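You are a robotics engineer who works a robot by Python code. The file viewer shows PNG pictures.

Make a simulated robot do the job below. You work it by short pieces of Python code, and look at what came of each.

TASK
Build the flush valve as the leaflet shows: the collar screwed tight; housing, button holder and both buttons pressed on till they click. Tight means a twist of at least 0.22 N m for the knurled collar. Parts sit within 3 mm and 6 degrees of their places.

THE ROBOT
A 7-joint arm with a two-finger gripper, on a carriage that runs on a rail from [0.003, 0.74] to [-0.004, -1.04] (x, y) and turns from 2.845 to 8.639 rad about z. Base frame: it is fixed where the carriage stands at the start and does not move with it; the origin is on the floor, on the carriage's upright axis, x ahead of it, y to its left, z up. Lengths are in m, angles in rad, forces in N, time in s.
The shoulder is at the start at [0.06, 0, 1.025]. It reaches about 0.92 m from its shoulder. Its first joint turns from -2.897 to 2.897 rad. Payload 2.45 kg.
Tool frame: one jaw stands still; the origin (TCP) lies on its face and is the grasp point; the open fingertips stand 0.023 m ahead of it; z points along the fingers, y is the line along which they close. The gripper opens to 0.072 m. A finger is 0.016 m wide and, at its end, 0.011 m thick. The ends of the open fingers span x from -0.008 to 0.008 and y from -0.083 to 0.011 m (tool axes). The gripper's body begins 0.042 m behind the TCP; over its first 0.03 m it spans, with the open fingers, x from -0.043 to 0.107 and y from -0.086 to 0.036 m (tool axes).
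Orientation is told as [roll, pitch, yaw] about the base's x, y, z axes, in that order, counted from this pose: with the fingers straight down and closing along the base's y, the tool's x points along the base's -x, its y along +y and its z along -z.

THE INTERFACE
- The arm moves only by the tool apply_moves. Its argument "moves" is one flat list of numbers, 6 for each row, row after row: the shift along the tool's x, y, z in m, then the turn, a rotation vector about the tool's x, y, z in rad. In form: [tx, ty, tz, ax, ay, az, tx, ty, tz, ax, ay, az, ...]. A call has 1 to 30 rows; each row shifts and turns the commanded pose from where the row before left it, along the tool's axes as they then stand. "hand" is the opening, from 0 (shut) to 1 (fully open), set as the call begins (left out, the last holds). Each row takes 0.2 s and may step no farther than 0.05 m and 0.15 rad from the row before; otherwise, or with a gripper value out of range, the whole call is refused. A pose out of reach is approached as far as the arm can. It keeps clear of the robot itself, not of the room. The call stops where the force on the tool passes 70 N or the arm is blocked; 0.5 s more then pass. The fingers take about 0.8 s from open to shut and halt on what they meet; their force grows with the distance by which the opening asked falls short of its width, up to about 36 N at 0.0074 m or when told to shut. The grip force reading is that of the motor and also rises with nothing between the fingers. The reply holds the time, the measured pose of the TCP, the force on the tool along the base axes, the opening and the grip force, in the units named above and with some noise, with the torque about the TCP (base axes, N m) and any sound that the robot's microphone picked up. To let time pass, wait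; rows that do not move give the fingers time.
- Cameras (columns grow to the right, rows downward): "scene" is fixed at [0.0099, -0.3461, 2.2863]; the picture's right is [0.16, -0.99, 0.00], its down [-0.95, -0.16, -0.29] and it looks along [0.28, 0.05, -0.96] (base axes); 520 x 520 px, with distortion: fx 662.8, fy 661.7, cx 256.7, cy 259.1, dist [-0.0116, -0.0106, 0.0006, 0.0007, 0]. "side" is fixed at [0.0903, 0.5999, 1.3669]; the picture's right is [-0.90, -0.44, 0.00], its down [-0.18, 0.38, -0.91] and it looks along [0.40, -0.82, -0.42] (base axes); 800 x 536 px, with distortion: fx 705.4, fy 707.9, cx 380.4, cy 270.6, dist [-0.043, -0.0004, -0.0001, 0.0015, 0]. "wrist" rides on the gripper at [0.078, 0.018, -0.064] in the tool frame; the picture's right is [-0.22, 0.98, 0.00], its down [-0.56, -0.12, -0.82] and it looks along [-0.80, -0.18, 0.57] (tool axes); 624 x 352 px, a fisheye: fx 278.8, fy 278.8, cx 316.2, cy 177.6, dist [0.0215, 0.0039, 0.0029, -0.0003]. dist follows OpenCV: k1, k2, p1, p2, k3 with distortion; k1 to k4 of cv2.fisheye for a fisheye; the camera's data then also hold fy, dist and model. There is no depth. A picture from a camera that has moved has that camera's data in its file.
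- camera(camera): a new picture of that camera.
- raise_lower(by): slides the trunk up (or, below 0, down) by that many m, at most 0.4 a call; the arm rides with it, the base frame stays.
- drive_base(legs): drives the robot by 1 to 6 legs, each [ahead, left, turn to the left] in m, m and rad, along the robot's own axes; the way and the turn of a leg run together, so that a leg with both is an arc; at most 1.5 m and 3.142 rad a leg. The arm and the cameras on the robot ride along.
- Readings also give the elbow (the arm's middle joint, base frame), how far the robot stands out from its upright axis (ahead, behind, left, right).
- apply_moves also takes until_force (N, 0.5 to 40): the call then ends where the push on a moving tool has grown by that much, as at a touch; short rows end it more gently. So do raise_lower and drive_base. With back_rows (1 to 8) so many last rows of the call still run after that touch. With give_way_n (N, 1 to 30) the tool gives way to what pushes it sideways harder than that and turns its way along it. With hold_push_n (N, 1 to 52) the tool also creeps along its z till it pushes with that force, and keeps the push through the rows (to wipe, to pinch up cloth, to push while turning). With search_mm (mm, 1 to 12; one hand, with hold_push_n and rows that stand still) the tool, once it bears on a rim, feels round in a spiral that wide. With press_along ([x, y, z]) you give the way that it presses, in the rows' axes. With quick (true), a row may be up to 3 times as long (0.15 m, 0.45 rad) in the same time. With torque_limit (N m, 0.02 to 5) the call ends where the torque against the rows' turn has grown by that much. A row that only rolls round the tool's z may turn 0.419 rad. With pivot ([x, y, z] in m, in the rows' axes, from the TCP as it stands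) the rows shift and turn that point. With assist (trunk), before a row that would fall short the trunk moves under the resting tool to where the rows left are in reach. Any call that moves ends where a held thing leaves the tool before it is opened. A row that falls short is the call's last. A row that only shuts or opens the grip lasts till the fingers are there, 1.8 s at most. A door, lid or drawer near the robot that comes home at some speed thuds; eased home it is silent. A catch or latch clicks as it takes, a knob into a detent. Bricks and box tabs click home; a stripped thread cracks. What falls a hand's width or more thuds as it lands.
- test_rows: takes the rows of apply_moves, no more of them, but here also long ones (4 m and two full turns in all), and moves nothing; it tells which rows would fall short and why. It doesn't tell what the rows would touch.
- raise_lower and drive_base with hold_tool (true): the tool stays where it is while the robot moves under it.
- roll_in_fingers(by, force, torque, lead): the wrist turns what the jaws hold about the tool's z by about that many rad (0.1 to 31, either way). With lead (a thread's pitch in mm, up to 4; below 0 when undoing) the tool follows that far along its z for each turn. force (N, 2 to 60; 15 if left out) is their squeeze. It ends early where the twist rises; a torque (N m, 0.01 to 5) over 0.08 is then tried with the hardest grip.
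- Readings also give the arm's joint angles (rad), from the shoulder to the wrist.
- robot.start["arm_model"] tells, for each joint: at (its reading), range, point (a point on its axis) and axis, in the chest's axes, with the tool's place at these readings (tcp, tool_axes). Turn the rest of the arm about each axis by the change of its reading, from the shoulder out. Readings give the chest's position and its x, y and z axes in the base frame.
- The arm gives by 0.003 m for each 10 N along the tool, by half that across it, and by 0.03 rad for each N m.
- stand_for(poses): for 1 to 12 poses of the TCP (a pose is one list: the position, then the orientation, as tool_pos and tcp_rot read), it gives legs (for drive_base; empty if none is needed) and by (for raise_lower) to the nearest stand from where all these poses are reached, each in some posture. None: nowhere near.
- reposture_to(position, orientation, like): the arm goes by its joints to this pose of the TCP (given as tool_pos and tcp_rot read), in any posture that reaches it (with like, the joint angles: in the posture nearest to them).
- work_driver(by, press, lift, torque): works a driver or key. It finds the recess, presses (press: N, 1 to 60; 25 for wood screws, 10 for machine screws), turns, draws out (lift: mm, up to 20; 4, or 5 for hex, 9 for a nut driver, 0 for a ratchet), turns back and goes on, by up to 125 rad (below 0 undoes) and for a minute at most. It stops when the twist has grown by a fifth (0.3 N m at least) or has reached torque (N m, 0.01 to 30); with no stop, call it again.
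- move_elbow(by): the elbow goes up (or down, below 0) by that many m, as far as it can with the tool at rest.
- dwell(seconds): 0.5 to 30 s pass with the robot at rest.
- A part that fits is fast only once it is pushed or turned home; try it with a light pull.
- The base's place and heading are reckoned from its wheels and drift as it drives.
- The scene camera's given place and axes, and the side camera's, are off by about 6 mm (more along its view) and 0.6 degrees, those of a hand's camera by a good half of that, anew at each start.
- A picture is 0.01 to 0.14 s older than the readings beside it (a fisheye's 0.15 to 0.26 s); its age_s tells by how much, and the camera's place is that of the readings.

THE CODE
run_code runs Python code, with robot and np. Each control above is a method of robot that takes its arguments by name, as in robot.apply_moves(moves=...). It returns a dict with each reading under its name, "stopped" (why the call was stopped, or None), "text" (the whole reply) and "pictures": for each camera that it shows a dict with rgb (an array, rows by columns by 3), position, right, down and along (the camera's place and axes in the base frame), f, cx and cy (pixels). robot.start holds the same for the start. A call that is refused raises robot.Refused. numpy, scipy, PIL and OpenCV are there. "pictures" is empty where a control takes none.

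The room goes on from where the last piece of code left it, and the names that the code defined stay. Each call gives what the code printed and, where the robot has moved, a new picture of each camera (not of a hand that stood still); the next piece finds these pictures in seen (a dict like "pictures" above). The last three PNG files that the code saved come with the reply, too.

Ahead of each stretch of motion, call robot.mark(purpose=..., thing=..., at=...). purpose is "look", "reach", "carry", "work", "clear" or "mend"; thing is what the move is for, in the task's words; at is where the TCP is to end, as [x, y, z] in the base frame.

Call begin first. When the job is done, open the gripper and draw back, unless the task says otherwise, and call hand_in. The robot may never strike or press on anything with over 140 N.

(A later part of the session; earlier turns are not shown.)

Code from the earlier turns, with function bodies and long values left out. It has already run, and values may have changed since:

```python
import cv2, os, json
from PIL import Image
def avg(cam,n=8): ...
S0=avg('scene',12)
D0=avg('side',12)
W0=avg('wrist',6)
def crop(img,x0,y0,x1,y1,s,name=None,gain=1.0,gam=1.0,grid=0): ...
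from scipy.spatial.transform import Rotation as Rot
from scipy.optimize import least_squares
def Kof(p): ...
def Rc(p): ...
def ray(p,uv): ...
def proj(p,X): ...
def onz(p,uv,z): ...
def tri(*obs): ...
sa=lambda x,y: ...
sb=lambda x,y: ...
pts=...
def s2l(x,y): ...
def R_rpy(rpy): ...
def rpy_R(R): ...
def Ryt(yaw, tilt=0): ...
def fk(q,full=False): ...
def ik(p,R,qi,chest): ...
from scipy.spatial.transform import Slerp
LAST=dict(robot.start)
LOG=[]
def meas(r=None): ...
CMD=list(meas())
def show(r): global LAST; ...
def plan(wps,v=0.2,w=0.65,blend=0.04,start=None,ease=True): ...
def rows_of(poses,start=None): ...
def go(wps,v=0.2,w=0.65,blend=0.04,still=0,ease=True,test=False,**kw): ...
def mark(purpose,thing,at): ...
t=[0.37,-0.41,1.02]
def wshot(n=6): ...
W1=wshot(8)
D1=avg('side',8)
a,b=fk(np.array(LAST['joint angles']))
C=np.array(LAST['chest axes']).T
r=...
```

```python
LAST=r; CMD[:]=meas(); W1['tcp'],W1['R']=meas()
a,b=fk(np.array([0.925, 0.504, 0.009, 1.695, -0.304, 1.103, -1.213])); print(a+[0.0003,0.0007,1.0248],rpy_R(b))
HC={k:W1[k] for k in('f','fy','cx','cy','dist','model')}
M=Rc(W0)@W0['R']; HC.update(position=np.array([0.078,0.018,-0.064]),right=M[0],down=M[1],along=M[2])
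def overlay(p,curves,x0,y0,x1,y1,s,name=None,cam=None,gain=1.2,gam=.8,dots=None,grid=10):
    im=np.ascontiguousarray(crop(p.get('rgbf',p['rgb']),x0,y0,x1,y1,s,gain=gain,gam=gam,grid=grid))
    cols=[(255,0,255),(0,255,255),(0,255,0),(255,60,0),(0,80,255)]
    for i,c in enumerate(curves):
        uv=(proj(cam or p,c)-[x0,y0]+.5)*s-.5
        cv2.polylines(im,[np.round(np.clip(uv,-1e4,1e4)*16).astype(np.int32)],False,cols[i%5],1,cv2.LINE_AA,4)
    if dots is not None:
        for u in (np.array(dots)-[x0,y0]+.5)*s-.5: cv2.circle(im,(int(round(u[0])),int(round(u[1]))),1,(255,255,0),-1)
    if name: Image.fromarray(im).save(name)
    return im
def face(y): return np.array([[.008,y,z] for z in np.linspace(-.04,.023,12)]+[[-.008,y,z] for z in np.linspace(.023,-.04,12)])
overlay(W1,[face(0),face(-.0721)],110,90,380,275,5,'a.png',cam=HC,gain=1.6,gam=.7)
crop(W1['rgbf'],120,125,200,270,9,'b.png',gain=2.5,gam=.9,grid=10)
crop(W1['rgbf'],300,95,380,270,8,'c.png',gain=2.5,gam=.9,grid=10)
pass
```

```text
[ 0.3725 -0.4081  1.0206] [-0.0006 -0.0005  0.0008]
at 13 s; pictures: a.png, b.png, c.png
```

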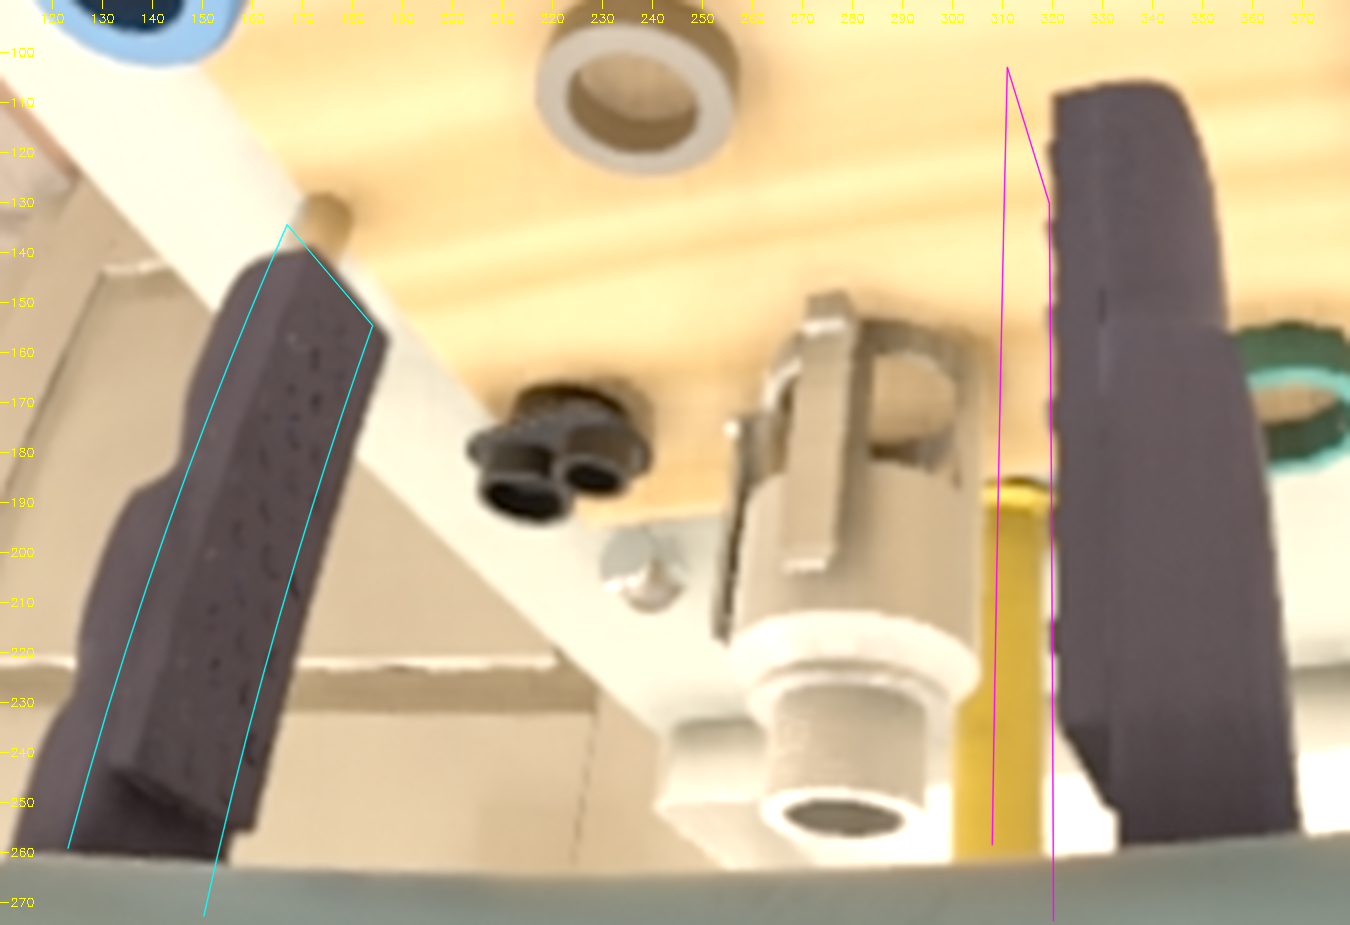

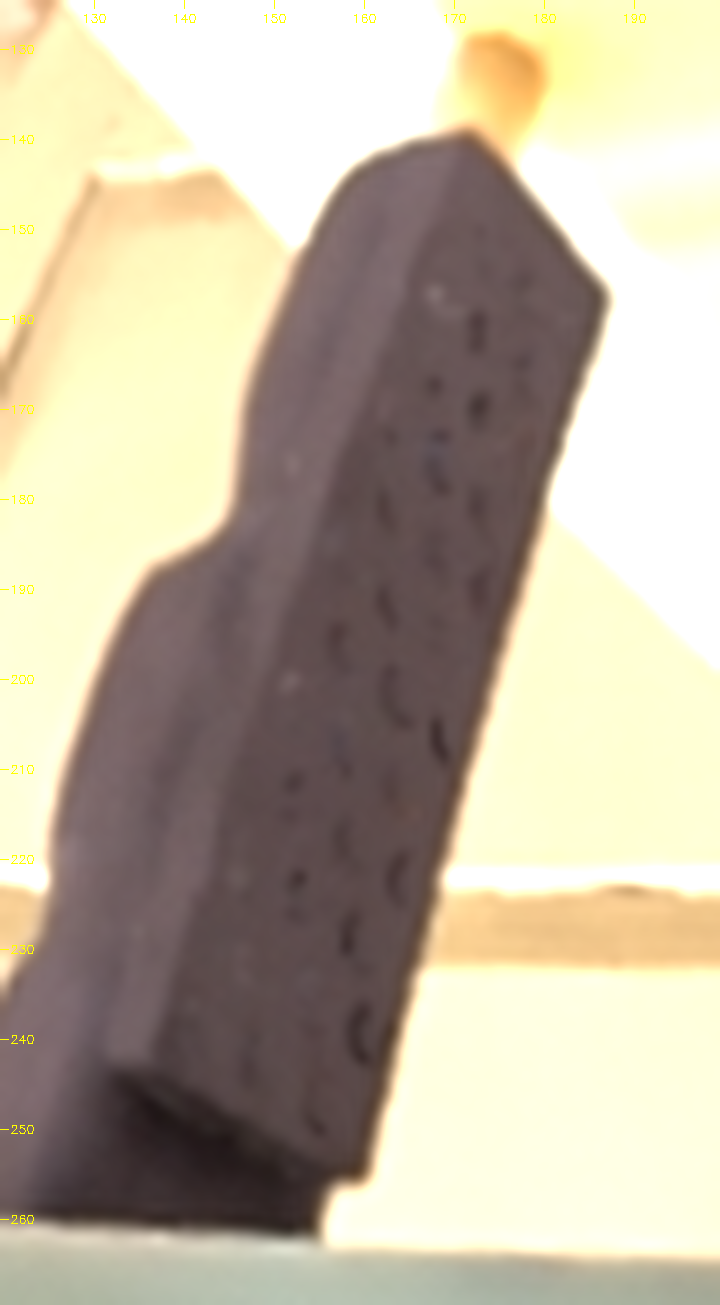

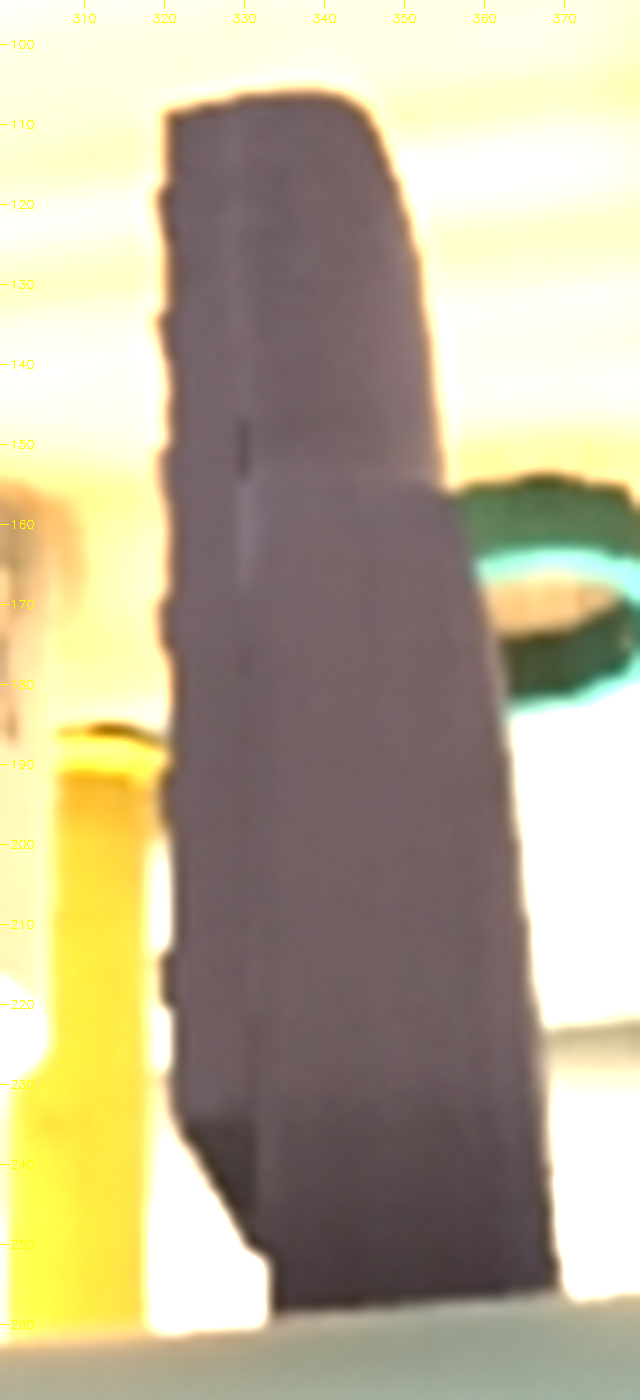

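```python
def pert(p,x):
    q=dict(p); M=Rc(p)@Rot.from_rotvec(x[3:6]).as_matrix().T; q.update(position=p['position']+x[:3],right=M[0],down=M[1],along=M[2]); return q
uvf=np.array([(320.3,108.3),(321.2,234.2),(330.3,250.5),(171.9,138.6),(187.3,157.6),(135.8,242.5),(160.0,255.6)])
def fhe(x):
    w,zt,zr=x[6:9]; g=-.0721
    X=[(w,0,zt),(w,0,zr),(-w,0,zr),(w,g,zt),(-w,g,zt),(w,g,zr),(-w,g,zr)]
    return np.r_[((proj(pert(HC,x),X)-uvf)/np.array([.3,.3,1,.3,.3,.5,.3])[:,None]).ravel(),x[:3]/.004,x[3:6]/.006,(w-.008)/.0003,(zt-.023)/.0003,(zr+zt)/.002]
s=least_squares(fhe,np.r_[np.zeros(6),.008,.023,-.023],x_scale=1e-3); print(s.x,s.fun.round(1)); print(np.sqrt(np.diag(np.linalg.inv(s.jac.T@s.jac))))
HE=pert(HC,s.x)
def wcam(W,tcp=None,R=None):
    tcp=W['tcp'] if tcp is None else tcp; R=W['R'] if R is None else R
    q=dict(W); M=Rc(HE)@R.T; q.update(position=tcp+R@HE['position'],right=M[0],down=M[1],along=M[2]); return q
def tcp_of(c):
    R=Rc(c).T@Rc(HE); return c['position']-R@HE['position'],R
wb=lambda x,y:(90+x/5-.5,y/5-.5); wc=lambda x,y:(340+x/5-.5,y/5-.5)
w1={'hous_top':wb(945,1268),'post_top':wc(650,621),'base_rim':wc(605,527),'red':wb(1071,270),'grey':wb(733,551),'blue':wb(220,421),'oring':wc(574,763),'green':wb(500,217),'plateNL':wc(850,129),'plateNR':wc(232,171),'boardFL':wc(688,822),'plateFR':wc(260,636),'boardFR':wb(684,977)}
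s0={k:sa(*v[0]) for k,v in pts.items()}; d0={k:sb(*v[1]) for k,v in pts.items()}
s0['plateFR']=sa(486,605); s0['boardFR']=sa(1256,437)
names=sorted(s0); cams=[S0,D0,wcam(W1)]; obs=[s0,d0,w1]
X0=np.array([tri(*[(c,o[k]) for c,o in zip(cams,obs) if k in o])[0] for k in names])
def fba(x):
    X=x[18:].reshape(-1,3); res=[]
    for i,(c,o) in enumerate(zip(cams,obs)):
        ks=[j for j,k in enumerate(names) if k in o]
        res.append(((proj(pert(c,x[6*i:6*i+6]),X[ks])-[o[names[j]] for j in ks])/.3).ravel())
        res.append(x[6*i:6*i+3]/(.008 if i<2 else .001)); res.append(x[6*i+3:6*i+6]/(.01 if i<2 else .004))
    I=names.index
    res.append(np.array([X[I(a),2]-X[I(b),2] for a,b in[('plateNL','plateNR'),('plateNL','plateFR'),('plateNL','plateFL'),('boardNL','boardFL'),('boardFR','boardFL')]])/.0002)
    res.append((X[I('tube_top'),:2]-X[I('tube_fl'),:2])/.0002)
    return np.concatenate(res)
s=least_squares(fba,np.r_[np.zeros(18),X0.ravel()],x_scale=1e-3,loss='soft_l1'); print(s.x[:18].reshape(3,6),np.sqrt(np.mean(s.fun**2)))
for k,X in zip(names,s.x[18:].reshape(-1,3)): print(k,X)
cS,cD,cW1=[pert(c,s.x[6*i:6*i+6]) for i,c in enumerate(cams)]
```

```text
[ 0.0009 -0.0034  0.0038  0.0029 -0.0055 -0.0008  0.0074  0.0232 -0.0292] [-0.1  0.3  0.  -0.4  0.   0.6 -1.   0.4  1.3 -0.4  0.3 -0.9 -0.5  0.8  0.2 -0.8  0.9  0.5 -0.9 -0.1 -1.9  0.8 -3. ]
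[0.0004 0.0003 0.0005 0.0019 0.003  0.0032 0.0001 0.0003 0.0004]
[[ 0.0003  0.0017  0.0061 -0.0032  0.0019  0.0001]
 [ 0.0038 -0.0075  0.0008  0.0065  0.005   0.0058]
 [-0.0001  0.0001 -0.0001  0.0006  0.0022 -0.0001]] 0.5535392651329292
base_rim [ 0.4797 -0.2988  0.8844]
blue [ 0.3839 -0.6084  0.8743]
boardFL [ 0.6693 -0.2147  0.8269]
boardFR [ 0.6688 -0.6553  0.8269]
boardNL [ 0.3706 -0.2148  0.8269]
collar [ 0.6326 -0.4021  0.8455]
green [ 0.3738 -0.538   0.8562]
grey [ 0.475  -0.5376  0.842 ]
hous_top [ 0.6091 -0.5216  0.9653]
orange [ 0.5672 -0.704   0.843 ]
oring [ 0.615 -0.269  0.839]
plateFL [ 0.5437 -0.2349  0.8411]
plateFR [ 0.5437 -0.3633  0.8411]
plateNL [ 0.4165 -0.2344  0.8411]
plateNR [ 0.4171 -0.3632  0.8411]
post_top [ 0.4806 -0.2983  0.9095]
red [ 0.4244 -0.4431  0.8409]
sbtn [ 0.496  -0.6497  0.8506]
tube_fl [ 0.7094 -0.5075  0.8197]
tube_top [ 0.7094 -0.5075  0.981 ]
at 13 s; pictures: none, as the robot has not moved
```

```python
print(onz(cW1,[wb(925,262),wb(1215,262)],0.841))
t=[0.4244,-0.4115,0.89]
mark('reach','red seal',[0.4244,-0.415,0.857])
r=go([(t,Ryt(0))],v=0.15)
W2=wshot(8); D2=avg('side',4)
def fkw(r=None):
    r=r or LAST; a,b=fk(np.array(r['joint angles'])); C=np.array(r['chest axes']).T; return C@a+r['chest position'],C@b
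print(fkw()[0], W2['position']-W2['R']@HC['position'])
```

```text
[[ 0.4156 -0.4699  0.841 ]
 [ 0.4288 -0.4159  0.841 ]]
tool_pos: [0.4239, -0.4105, 0.8886] | tcp_rot: [0.001, 0.003, 0.004] | wrist_force: [0.5, 0.9, -0.7] | moment: [-0.01, -0.03, -0.01] | finger_gap: 0.0721 | grasp_force: 0.0 | joint angles: [0.243, 0.503, 0.113, 2.307, -0.262, 0.393, -0.098] | joints allow a turn about the tool's z of: [5.76, -3.665] | chest position: [-0.0029, -0.3544, 1.0249]
   meas-cmd mm [-0.5  1.  -1.4] deg [0.06 0.17 0.23]
[ 0.4232 -0.4124  0.8874] [ 0.4234 -0.4115  0.8884]
at 15 s; pictures: scene, wrist, side
```

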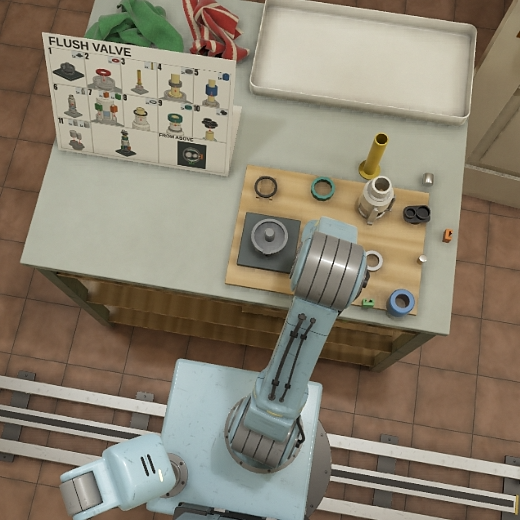

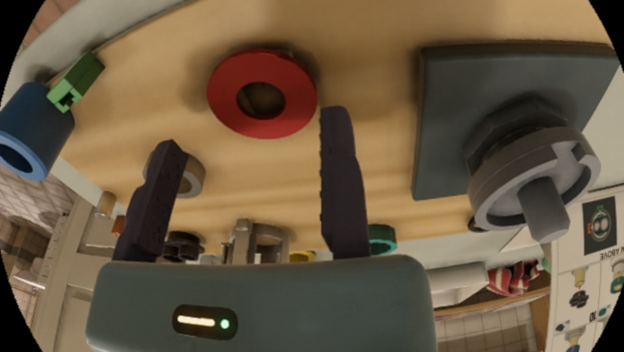

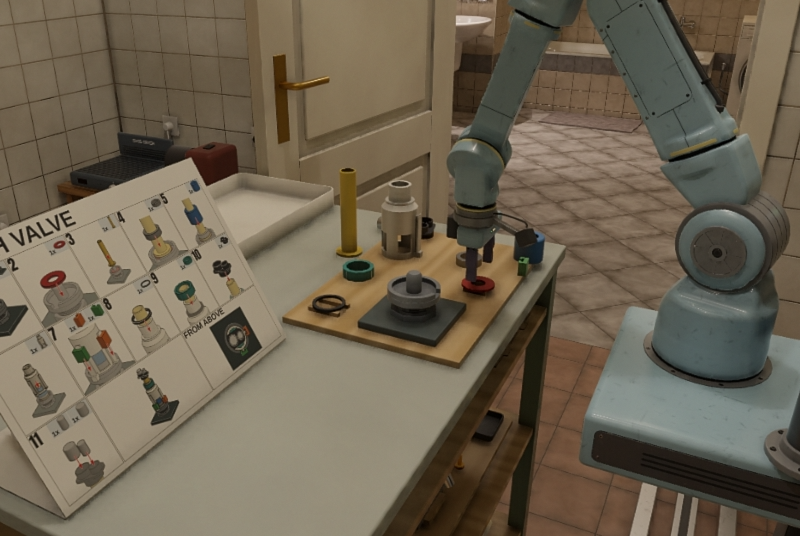

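```python
src=r'''
from scipy.ndimage import map_coordinates, gaussian_filter1d
from scipy.spatial import cKDTree
def circ(x,y,z,r,n=48):
    a=np.linspace(0,2*np.pi,n+1); return np.c_[x+r*np.cos(a),y+r*np.sin(a),np.full(n+1,z)]
def line(p,q,n=16): return np.linspace(np.array(p,float),np.array(q,float),n)
def sil(o,x,y,z0,z1,r,n=12):
    d=np.array([o[0]-x,o[1]-y]); L=np.linalg.norm(d); a=np.arctan2(d[1],d[0]); b=np.arccos(min(1,r/L))
    return [line([x+r*np.cos(t),y+r*np.sin(t),z0],[x+r*np.cos(t),y+r*np.sin(t),z1],n) for t in(a+b,a-b)]
def poly(P,z,n=8): return [line([*P[i],z],[*P[(i+1)%len(P)],z],n) for i in range(len(P))]
def rect(a0,a1,b0,b1): return [(a0,b0),(a1,b0),(a1,b1),(a0,b1)]
def prism(P,z0,z1,n=8,nv=8): return poly(P,z1,n)+poly(P,z0,n)+[line([*p,z0],[*p,z1],nv) for p in P]
def ringm(o,ri,ro,h,z0=0,ch=0):
    return [circ(0,0,z0+h,ri),circ(0,0,z0+h-ch,ro),circ(0,0,z0+ch,ro),circ(0,0,z0,ri)]+([circ(0,0,z0+h,ro-ch)] if ch else [])+sil(o,0,0,z0,z0+h,ro),[('c',ri,ro,z0,z0+h-ch),('c',ri,ro-ch,z0,z0+h)]
SH={}
def pose_of(G,k):
    g=lambda s:G.get(k+'.'+s,0.)
    return np.array([g('x'),g('y'),g('z')+(G[ON[k]] if k in ON else 0)]),Rot.from_euler('zyx',[g('a'),g('ry'),g('rx')]).as_matrix()
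def build(G,k,o):
    t,R=pose_of(G,k); n=k.split('#')[0]
    c,s=SH[n](lambda s:G[n+'.'+s],R.T@(o-t)); return [a@R.T+t for a in c],(t,R,s)
def inside(P,sol,e=0.00015):
    t,R,ss=sol; L=(P-t)@R; out=np.zeros(len(P),bool); rr=np.hypot(L[:,0],L[:,1])
    for s in ss:
        if s[0]=='c': out|=(rr>(s[1]+e if s[1]>0 else -1))&(rr<s[2]-e)&(L[:,2]>s[3]+e)&(L[:,2]<s[4]-e)
        elif s[0]=='k': out|=(rr<s[1]+(s[2]-s[1])*(L[:,2]-s[3])/(s[4]-s[3])-e)&(L[:,2]>s[3])&(L[:,2]<s[4]-e)
        else: out|=(L[:,0]>s[1]+e)&(L[:,0]<s[2]-e)&(L[:,1]>s[3]+e)&(L[:,1]<s[4]-e)&(L[:,2]>s[5]+e)&(L[:,2]<s[6]-e)
    return out
def gripsol(t,R,g): return (t,R,[('b',-.0095,.0095,-.0012,.0155,-.05,.0245),('b',-.0095,.0095,-g-.0165,-g+.001,-.05,.0245),('b',-.023,.023,-.089,.025,-.1,-.0405)])
STEP=np.r_[np.arange(.0005,.01,.0005),np.arange(.01,.25,.002)]
def visible(G,parts,c,extra=()):
    o=c['position']; B=[build(G,k,o) for k in parts]; sols=[b[1] for b in B]+list(extra)
    if c['model']=='fisheye': sols.append(gripsol(*tcp_of(c),c.get('gap',.0721)))
    out={}; h,w=c['rgb'].shape[:2]
    for k,b in zip(parts,B):
        X=np.concatenate(b[0]); uv=proj(c,X); tg=np.concatenate([np.gradient(proj(c,a),axis=0) for a in b[0]]); sp=np.linalg.norm(tg,axis=1); tg/=sp[:,None]+1e-9
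        cid=np.concatenate([np.full(len(a),i) for i,a in enumerate(b[0])])
        v=(uv[:,0]>4)&(uv[:,0]<w-5)&(uv[:,1]>4)&(uv[:,1]<h-5)
        if c['model']=='fisheye': v&=np.hypot(uv[:,0]-c['cx'],uv[:,1]-c['cy'])<315
        i=np.where(v)[0]; d=o-X[i]; L=np.linalg.norm(d,axis=1); d/=L[:,None]
        P=(X[i,None]+d[:,None]*np.minimum(STEP[None],L[:,None])[...,None]).reshape(-1,3); oc=np.zeros(len(P),bool)
        for s in sols: oc|=inside(P,s)
        v[i]=~oc.reshape(len(i),len(STEP)).any(1)
        out[k]=dict(uv=uv,n=np.c_[-tg[:,1],tg[:,0]],v=v,cid=cid,sp=sp)
    return out
def edges(G,parts,c,rng=3,thr=4,sep=2.2,use=None):
    V=visible(G,parts,c); img=c['rgbf']; dense=[];did=[]
    for j,(k,a) in enumerate(V.items()):
        m=a['v'][:-1]&a['v'][1:]&(a['cid'][:-1]==a['cid'][1:])
        for f in np.linspace(0,1,7): dense.append(a['uv'][:-1][m]*(1-f)+a['uv'][1:][m]*f); did.append(a['cid'][:-1][m]+1000*j)
    dense=np.concatenate(dense); did=np.concatenate(did); T=cKDTree(dense); out={}
    for j,(k,a) in enumerate(V.items()):
        if use is not None and k not in use: continue
        i=np.where(a['v'])[0]
        i=np.array([m for m in i if np.all(did[T.query_ball_point(a['uv'][m],sep)]==a['cid'][m]+1000*j) and a['cid'][m] not in SKIP.get(k.split('#')[0],())],int)
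        if len(i)==0: continue
        s=np.arange(-rng-1.5,rng+1.51,.125); n=a['n'][i]; tg=np.c_[n[:,1],-n[:,0]]; pr=0
        for tt in(-1,0,1):
            Q=a['uv'][i,None]+n[:,None]*s[None,:,None]+tg[:,None]*tt*.8
            pr=pr+cv2.remap(img,Q[...,0].astype(np.float32),Q[...,1].astype(np.float32),cv2.INTER_CUBIC)/3
        g=np.linalg.norm(gaussian_filter1d(pr,4,axis=1,order=1),axis=2)*8
        pk=np.zeros_like(g,bool); pk[:,1:-1]=(g[:,1:-1]>=g[:,:-2])&(g[:,1:-1]>g[:,2:]); pk&=(abs(s)<=rng)[None]
        sc=g*pk*np.exp(-.5*(s/(rng*.7))**2)[None]; b=sc.argmax(1); ar=np.arange(len(i)); ok=(sc[ar,b]>0)&(g[ar,b]>thr)
        wt=np.minimum(1,g[ar,b]/20)*np.sqrt(np.minimum(1,a['sp'][i]/3))
        if ok.any(): out[k]=(i[ok],(a['uv'][i]+n*s[b][:,None])[ok],n[ok],wt[ok])
    return out
def draw(G,parts,c,box=None,s=2.5,name=None,E=None,gain=1.3,gam=.75):
    h,w=c['rgb'].shape[:2]; x0,y0,x1,y1=box or (0,0,w,h)
    im=np.ascontiguousarray(crop(c['rgbf'],x0,y0,x1,y1,s,gain=gain,gam=gam,grid=20 if s<5 else 10))
    for k,a in visible(G,parts,c).items():
        u=np.round(((a['uv']-[x0,y0]+.5)*s-.5)*16).astype(int)
        for i in np.where(a['v'][:-1]&a['v'][1:]&(a['cid'][:-1]==a['cid'][1:]))[0]: cv2.line(im,tuple(map(int,u[i])),tuple(map(int,u[i+1])),(255,0,255),1,cv2.LINE_AA,4)
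    for k,e in (E or {}).items():
        for u in (e[1]-[x0,y0]+.5)*s-.5: cv2.circle(im,(int(round(u[0])),int(round(u[1]))),1,(0,255,0),-1)
    if name: Image.fromarray(im).save(name)
    return im
def adjust(G,views,free,rngs=(4,2.5,1.5),its=3,verbose=True):
    """views: dicts cam(prior), x(6), sig(pos,rot) or None, parts, use. free: {param:sigma}"""
    keys=list(free); g0=np.array([G.get(k,0.) for k in keys]); nk=len(keys); N=nk+6*len(views)
    for k,v in zip(keys,g0): G[k]=v
    for rng in rngs:
        for v in views: v['E']=edges(G,v['parts'],pert(v['cam'],v['x']),rng,use=v.get('use'))
        for it in range(its):
            H=np.zeros((N,N)); b=np.zeros(N)
            for j,k in enumerate(keys): H[j,j]+=1/free[k]**2; b[j]-=(G[k]-g0[j])/free[k]**2
            for vi,v in enumerate(views):
                c=pert(v['cam'],v['x']); o=nk+6*vi; sg=np.repeat(v['sig'] or (1e-8,1e-8),3); rs=[]
                H[o:o+6,o:o+6]+=np.diag(1/sg**2)
                if v['sig']: b[o:o+6]-=v['x']/sg**2
                cs=[pert(v['cam'],v['x']+1e-6*e) for e in np.eye(6)]
                for k,(i,e,n,wt) in v['E'].items():
                    X=np.concatenate(build(G,k,c['position'])[0])[i]; f=lambda cc,XX:((proj(cc,XX)-e)*n).sum(1); r=f(c,X); rs.append(r)
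                    J=[(f(cc,X)-r)/1e-6 for cc in cs]; idx=list(range(o,o+6))
                    for j,kk in enumerate(keys):
                        if kk.split('.')[0] in(k,k.split('#')[0]) or kk==ON.get(k):
                            G[kk]+=1e-6; J.append((f(c,np.concatenate(build(G,k,c['position'])[0])[i])-r)/1e-6); G[kk]-=1e-6; idx.append(j)
                    J=np.array(J).T; w=(wt*WT.get(k,1))**2/.6**2/(1+(r/(.3*rng))**2)
                    H[np.ix_(idx,idx)]+=J.T@(J*w[:,None]); b[idx]-=J.T@(w*r)
                v['rms']=(sum(map(len,rs)),round(float(np.median(abs(np.concatenate(rs)))),2)) if rs else None
            dx=np.linalg.solve(H,b)
            for j,k in enumerate(keys): G[k]+=dx[j]
            for vi,v in enumerate(views): v['x']=v['x']+dx[nk+6*vi:nk+6*vi+6]; v['c']=pert(v['cam'],v['x'])
    sd=np.sqrt(np.diag(np.linalg.inv(H)))
    if verbose:
        print('; '.join(f'{k} {G[k]*1e3:.1f}({sd[j]*1e3:.1f})' for j,k in enumerate(keys)))
        for vi,v in enumerate(views):
            if v['sig']: print('  view',vi,(v['x']*1e3).round(1),'sd',(sd[nk+6*vi:nk+6*vi+6]*1e3).round(1),v['rms'])
def view(cam,parts,sig=(.002,.005),use=None): return dict(cam=cam,x=np.zeros(6),sig=sig,parts=list(parts),use=use,c=cam)
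'''
exec(src)
def fhe2(x): 
    f=fhe(x); f[-1]=0; return f
s=least_squares(fhe2,np.r_[np.zeros(6),.008,.023,-.029],x_scale=1e-3); print(s.x); HE=pert(HC,s.x)
G={'zb':.827,'zt':.817}; ON={k:'zb' for k in('board','plate','grey','blue','collar','hous','holder','sbtn','green')}; ON.update(tube='zt',orange='zt',table='zt')
def setp(k,**kw):
    for a,b in kw.items(): G[k+'.'+a]=b
SKIP={}; WT={'plate':.5,'table':.5}
SH['board']=lambda g,o:(prism(rect(-g('hx'),g('hx'),-g('hy'),g('hy')),-g('t'),0,40,3),[('b',-g('hx'),g('hx'),-g('hy'),g('hy'),-g('t'),0)])
setp('board',x=.52,y=-.435,hx=.15,hy=.22,t=.009)
SH['plate']=lambda g,o:(prism(rect(-g('hx'),g('hx'),-g('hx'),g('hx')),0,g('h'),20,3),[('b',-g('hx'),g('hx'),-g('hx'),g('hx'),0,g('h'))])
setp('plate',x=.480,y=-.299,hx=.064,h=.013)
def basem(g,o):
    ro,ri,d,rp,hp,rt,hb=[g(s) for s in('ro','ri','d','rp','hp','rt','hb')]; nw=g('nw')
    def arc(r,z):
        a0=np.arcsin(nw/r); a=np.linspace(-np.pi+a0,np.pi-a0,60); return np.c_[r*np.cos(a),r*np.sin(a),np.full(60,z)]
    c=[arc(ro,0),arc(ri,0),arc(ri,-d),circ(0,0,-d,rp),circ(0,0,hp,rt),circ(0,0,-hb,ro)]+sil(o,0,0,-d,hp-.005,rp)+sil(o,0,0,-hb,0,ro)
    xo,xi=-np.sqrt(ro*ro-nw*nw),-np.sqrt(ri*ri-nw*nw)
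    for sgn in(1,-1): c+=[line([xo,sgn*nw,0],[xi,sgn*nw,0],7),line([xo,sgn*nw,-d],[xi,sgn*nw,-d],7),line([xo,sgn*nw,0],[xo,sgn*nw,-d],7),line([xi,sgn*nw,0],[xi,sgn*nw,-d],7)]
    return c,[('c',ri,ro,-d-.001,0),('c',0,ro,-hb,-d),('c',0,rp,-d-.001,hp-.004),('k',rp,rt,hp-.0045,hp),('c',0,.037,-.045,-hb-.001)]
SH['base']=basem; setp('base',x=.4798,y=-.2988,z=.8844,ro=.040,ri=.033,d=.008,rp=.0115,hp=.025,rt=.008,hb=.018,nw=.007)
for k in('red','grey','collar'): SH[k]=lambda g,o:ringm(o,g('ri'),g('ro'),g('h'))
SH['blue']=lambda g,o:ringm(o,g('ri'),g('ro'),g('h'),ch=.002)
setp('red',x=.4244,y=-.4431,z=.837,ri=.0125,ro=.0278,h=.004)
setp('grey',x=.475,y=-.5376,ri=.0155,ro=.0235,h=.015)
setp('blue',x=.3839,y=-.6084,ri=.016,ro=.028,h=.047)
setp('collar',x=.6326,y=-.4021,ri=.020,ro=.027,h=.018)
def tubem(g,o):
    a,b=ringm(o,g('ri'),g('ro'),g('h')-g('hf'),g('hf')); c,d=ringm(o,g('ri'),g('rf'),g('hf')); return a[:3]+sil(o,0,0,g('hf'),g('h'),g('ro'),40)+c[1:],b+d
SH['tube']=tubem; setp('tube',x=.7094,y=-.5075,ri=.012,ro=.0145,rf=.025,hf=.003,h=.164)
def housm(g,o):
    ro,h1,rs,h2,rn,ri,h=[g(s) for s in('ro','h1','rs','h2','rn','ri','h')]; xr,wr,hr,tr=[g(s) for s in('xr','wr','hr','tr')]
    c=[circ(0,0,h,ri),circ(0,0,h,rn),circ(0,0,h2,rs),circ(0,0,h2,rn),circ(0,0,h1,ro),circ(0,0,0,ro),circ(0,0,h2-.003,rs)]+sil(o,0,0,h2,h,rn)+sil(o,0,0,.047,h1,ro)
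    P=rect(-xr,-xr+tr,-wr,wr); c+=prism(P,.012,hr,8,24); c+=prism([(-b,a) for a,b in P],.012,hr,8,24)
    return c,[('c',ro-.003,ro,0,h1),('k',ro,rs-.002,h1-.001,h2-.003),('c',ri,rs,h2-.003,h2),('c',ri,rn,h2-.002,h),('b',-xr,-xr+tr,-wr,wr,0,hr),('b',-wr,wr,-xr,-xr+tr,.008,hr),('b',-xr,-ro+.001,-.002,.002,0,hr),('b',-.002,.002,-xr,-ro+.001,.008,hr),('b',-xr-.004,-ro+.001,-.007,.007,0,.012)]
SH['hous']=housm; setp('hous',x=.6091,y=-.5216,a=np.radians(7),ro=.032,h1=.098,rs=.025,h2=.111,rn=.019,ri=.015,h=.138,xr=.040,wr=.005,hr=.085,tr=.003)
def torm(g,o):
    a=np.linspace(0,2*np.pi,49); e=np.c_[np.cos(a),np.sin(a),0*a]; C=e*g('R')+[0,0,g('r')]; d=o-C; dr=(d*e).sum(1); L=np.hypot(dr,d[:,2]); n=e*(d[:,2]/L)[:,None]-np.outer(dr/L,[0,0,1])
    return [C+n*g('r'),C-n*g('r')],[('c',g('R')-.65*g('r'),g('R')+.65*g('r'),.35*g('r'),1.65*g('r'))]
SH['oring']=torm; setp('oring',x=.615,y=-.269,z=.836,R=.0235,r=.0025)
def slidem(g,o):
    t,w,h,ws,wl,tl,tb=[g(s) for s in('t','w','h','ws','wl','tl','tb')]   # slot opens to local +x
    P=[(-t,-w),(t,-w),(t,-wl),(t-tl,-wl),(t-tl,-ws),(-t+tb,-ws),(-t+tb,ws),(t-tl,ws),(t-tl,wl),(t,wl),(t,w),(-t,w)]
    return prism(P,0,h,9,12),[('b',-t,-t+tb,-w,w,0,h),('b',-t,t,ws,w,0,h),('b',-t,t,-w,-ws,0,h),('b',t-tl,t,wl,w,0,h),('b',t-tl,t,-w,-wl,0,h)]
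SH['green']=SH['orange']=slidem
for k in('green','orange'): setp(k,t=.007,w=.0125,h=.028,ws=.0065,wl=.0035,tl=.003,tb=.006)
setp('green',x=.3738,y=-.538,a=np.radians(9)); setp('orange',x=.5672,y=-.704,a=np.radians(-90))
SH['sbtn']=lambda g,o:([circ(0,0,g('h'),g('ro')),circ(0,0,0,g('ro'))]+sil(o,0,0,0,g('h'),g('ro')),[('c',0,g('ro'),0,g('h'))])
setp('sbtn',x=.496,y=-.6497,ro=.0085,h=.024)
PARTS=['board','plate','base','red','grey','blue','collar','tube','hous','oring','green','orange','sbtn']
VS=view(cS,PARTS,(.008,.01)); VD=view(cD,PARTS,(.008,.01)); V1=view(wcam(W1),PARTS,(.001,.003)); V2=view(wcam(W2),PARTS,(.001,.003))
free={k+'.'+a:.005 for k in PARTS for a in 'xy'}; free.update({'zb':.005,'zt':.005,'base.z':.005,'red.z':.005,'oring.z':.005,'board.a':.02,'plate.a':.02})
import time; t0=time.time()
adjust(G,[VS,VD,V1,V2],free,rngs=(5,3)); print(time.time()-t0)
draw(G,PARTS,V1['c'],(90,0,540,280),3.5,'a.png',V1['E']); draw(G,PARTS,V2['c'],(0,0,624,280),2.6,'b.png',V2['E']); draw(G,PARTS,VD['c'],(270,150,580,380),5,'c.png',VD['E']); pass
```

```text
[ 0.001  -0.0034  0.0034  0.0025 -0.0051 -0.0014  0.0074  0.023  -0.0295]
board.x 520.0(0.6); board.y -434.6(0.7); plate.x 480.7(0.7); plate.y -300.8(0.7); base.x 479.0(0.7); base.y -299.0(0.7); red.x 424.8(0.7); red.y -443.4(0.7); grey.x 476.7(0.7); grey.y -538.4(0.7); blue.x 385.0(0.7); blue.y -610.9(0.7); collar.x 633.7(0.7); collar.y -401.7(0.8); tube.x 710.3(0.8); tube.y -506.5(0.9); hous.x 609.4(0.7); hous.y -520.2(0.8); oring.x 614.0(0.8); oring.y -269.6(0.8); green.x 375.3(0.7); green.y -540.2(0.7); orange.x 569.1(1.0); orange.y -704.2(1.1); sbtn.x 498.4(0.8); sbtn.y -651.4(0.8); zb 827.1(0.7); zt 817.0(0.8); base.z 886.3(0.7); red.z 837.7(0.7); oring.z 836.5(0.7); board.a 1.6(1.9); plate.a 8.3(3.9)
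  view 0 [ 6.2 -0.7  5.  -1.6  4.7  6. ] sd [3.5 4.2 1.9 2.6 2.4 2. ] (665, 0.25)
  view 1 [-8.4 -3.4  1.1  1.  -1.4  7.5] sd [2.1 1.2 1.4 0.8 1.  1.9] (984, 0.35)
  view 2 [-0.7  1.2 -0.9 -5.6 -0.3  1. ] sd [0.6 0.7 0.7 0.9 1.  1.8] (1038, 0.39)
  view 3 [ 0.3 -0.8  0.7  5.5  5.4 -6.3] sd [0.6 0.6 0.7 0.6 0.7 1.8] (805, 0.49)
2.6573281288146973
at 15 s; pictures: a.png, b.png, c.png
```

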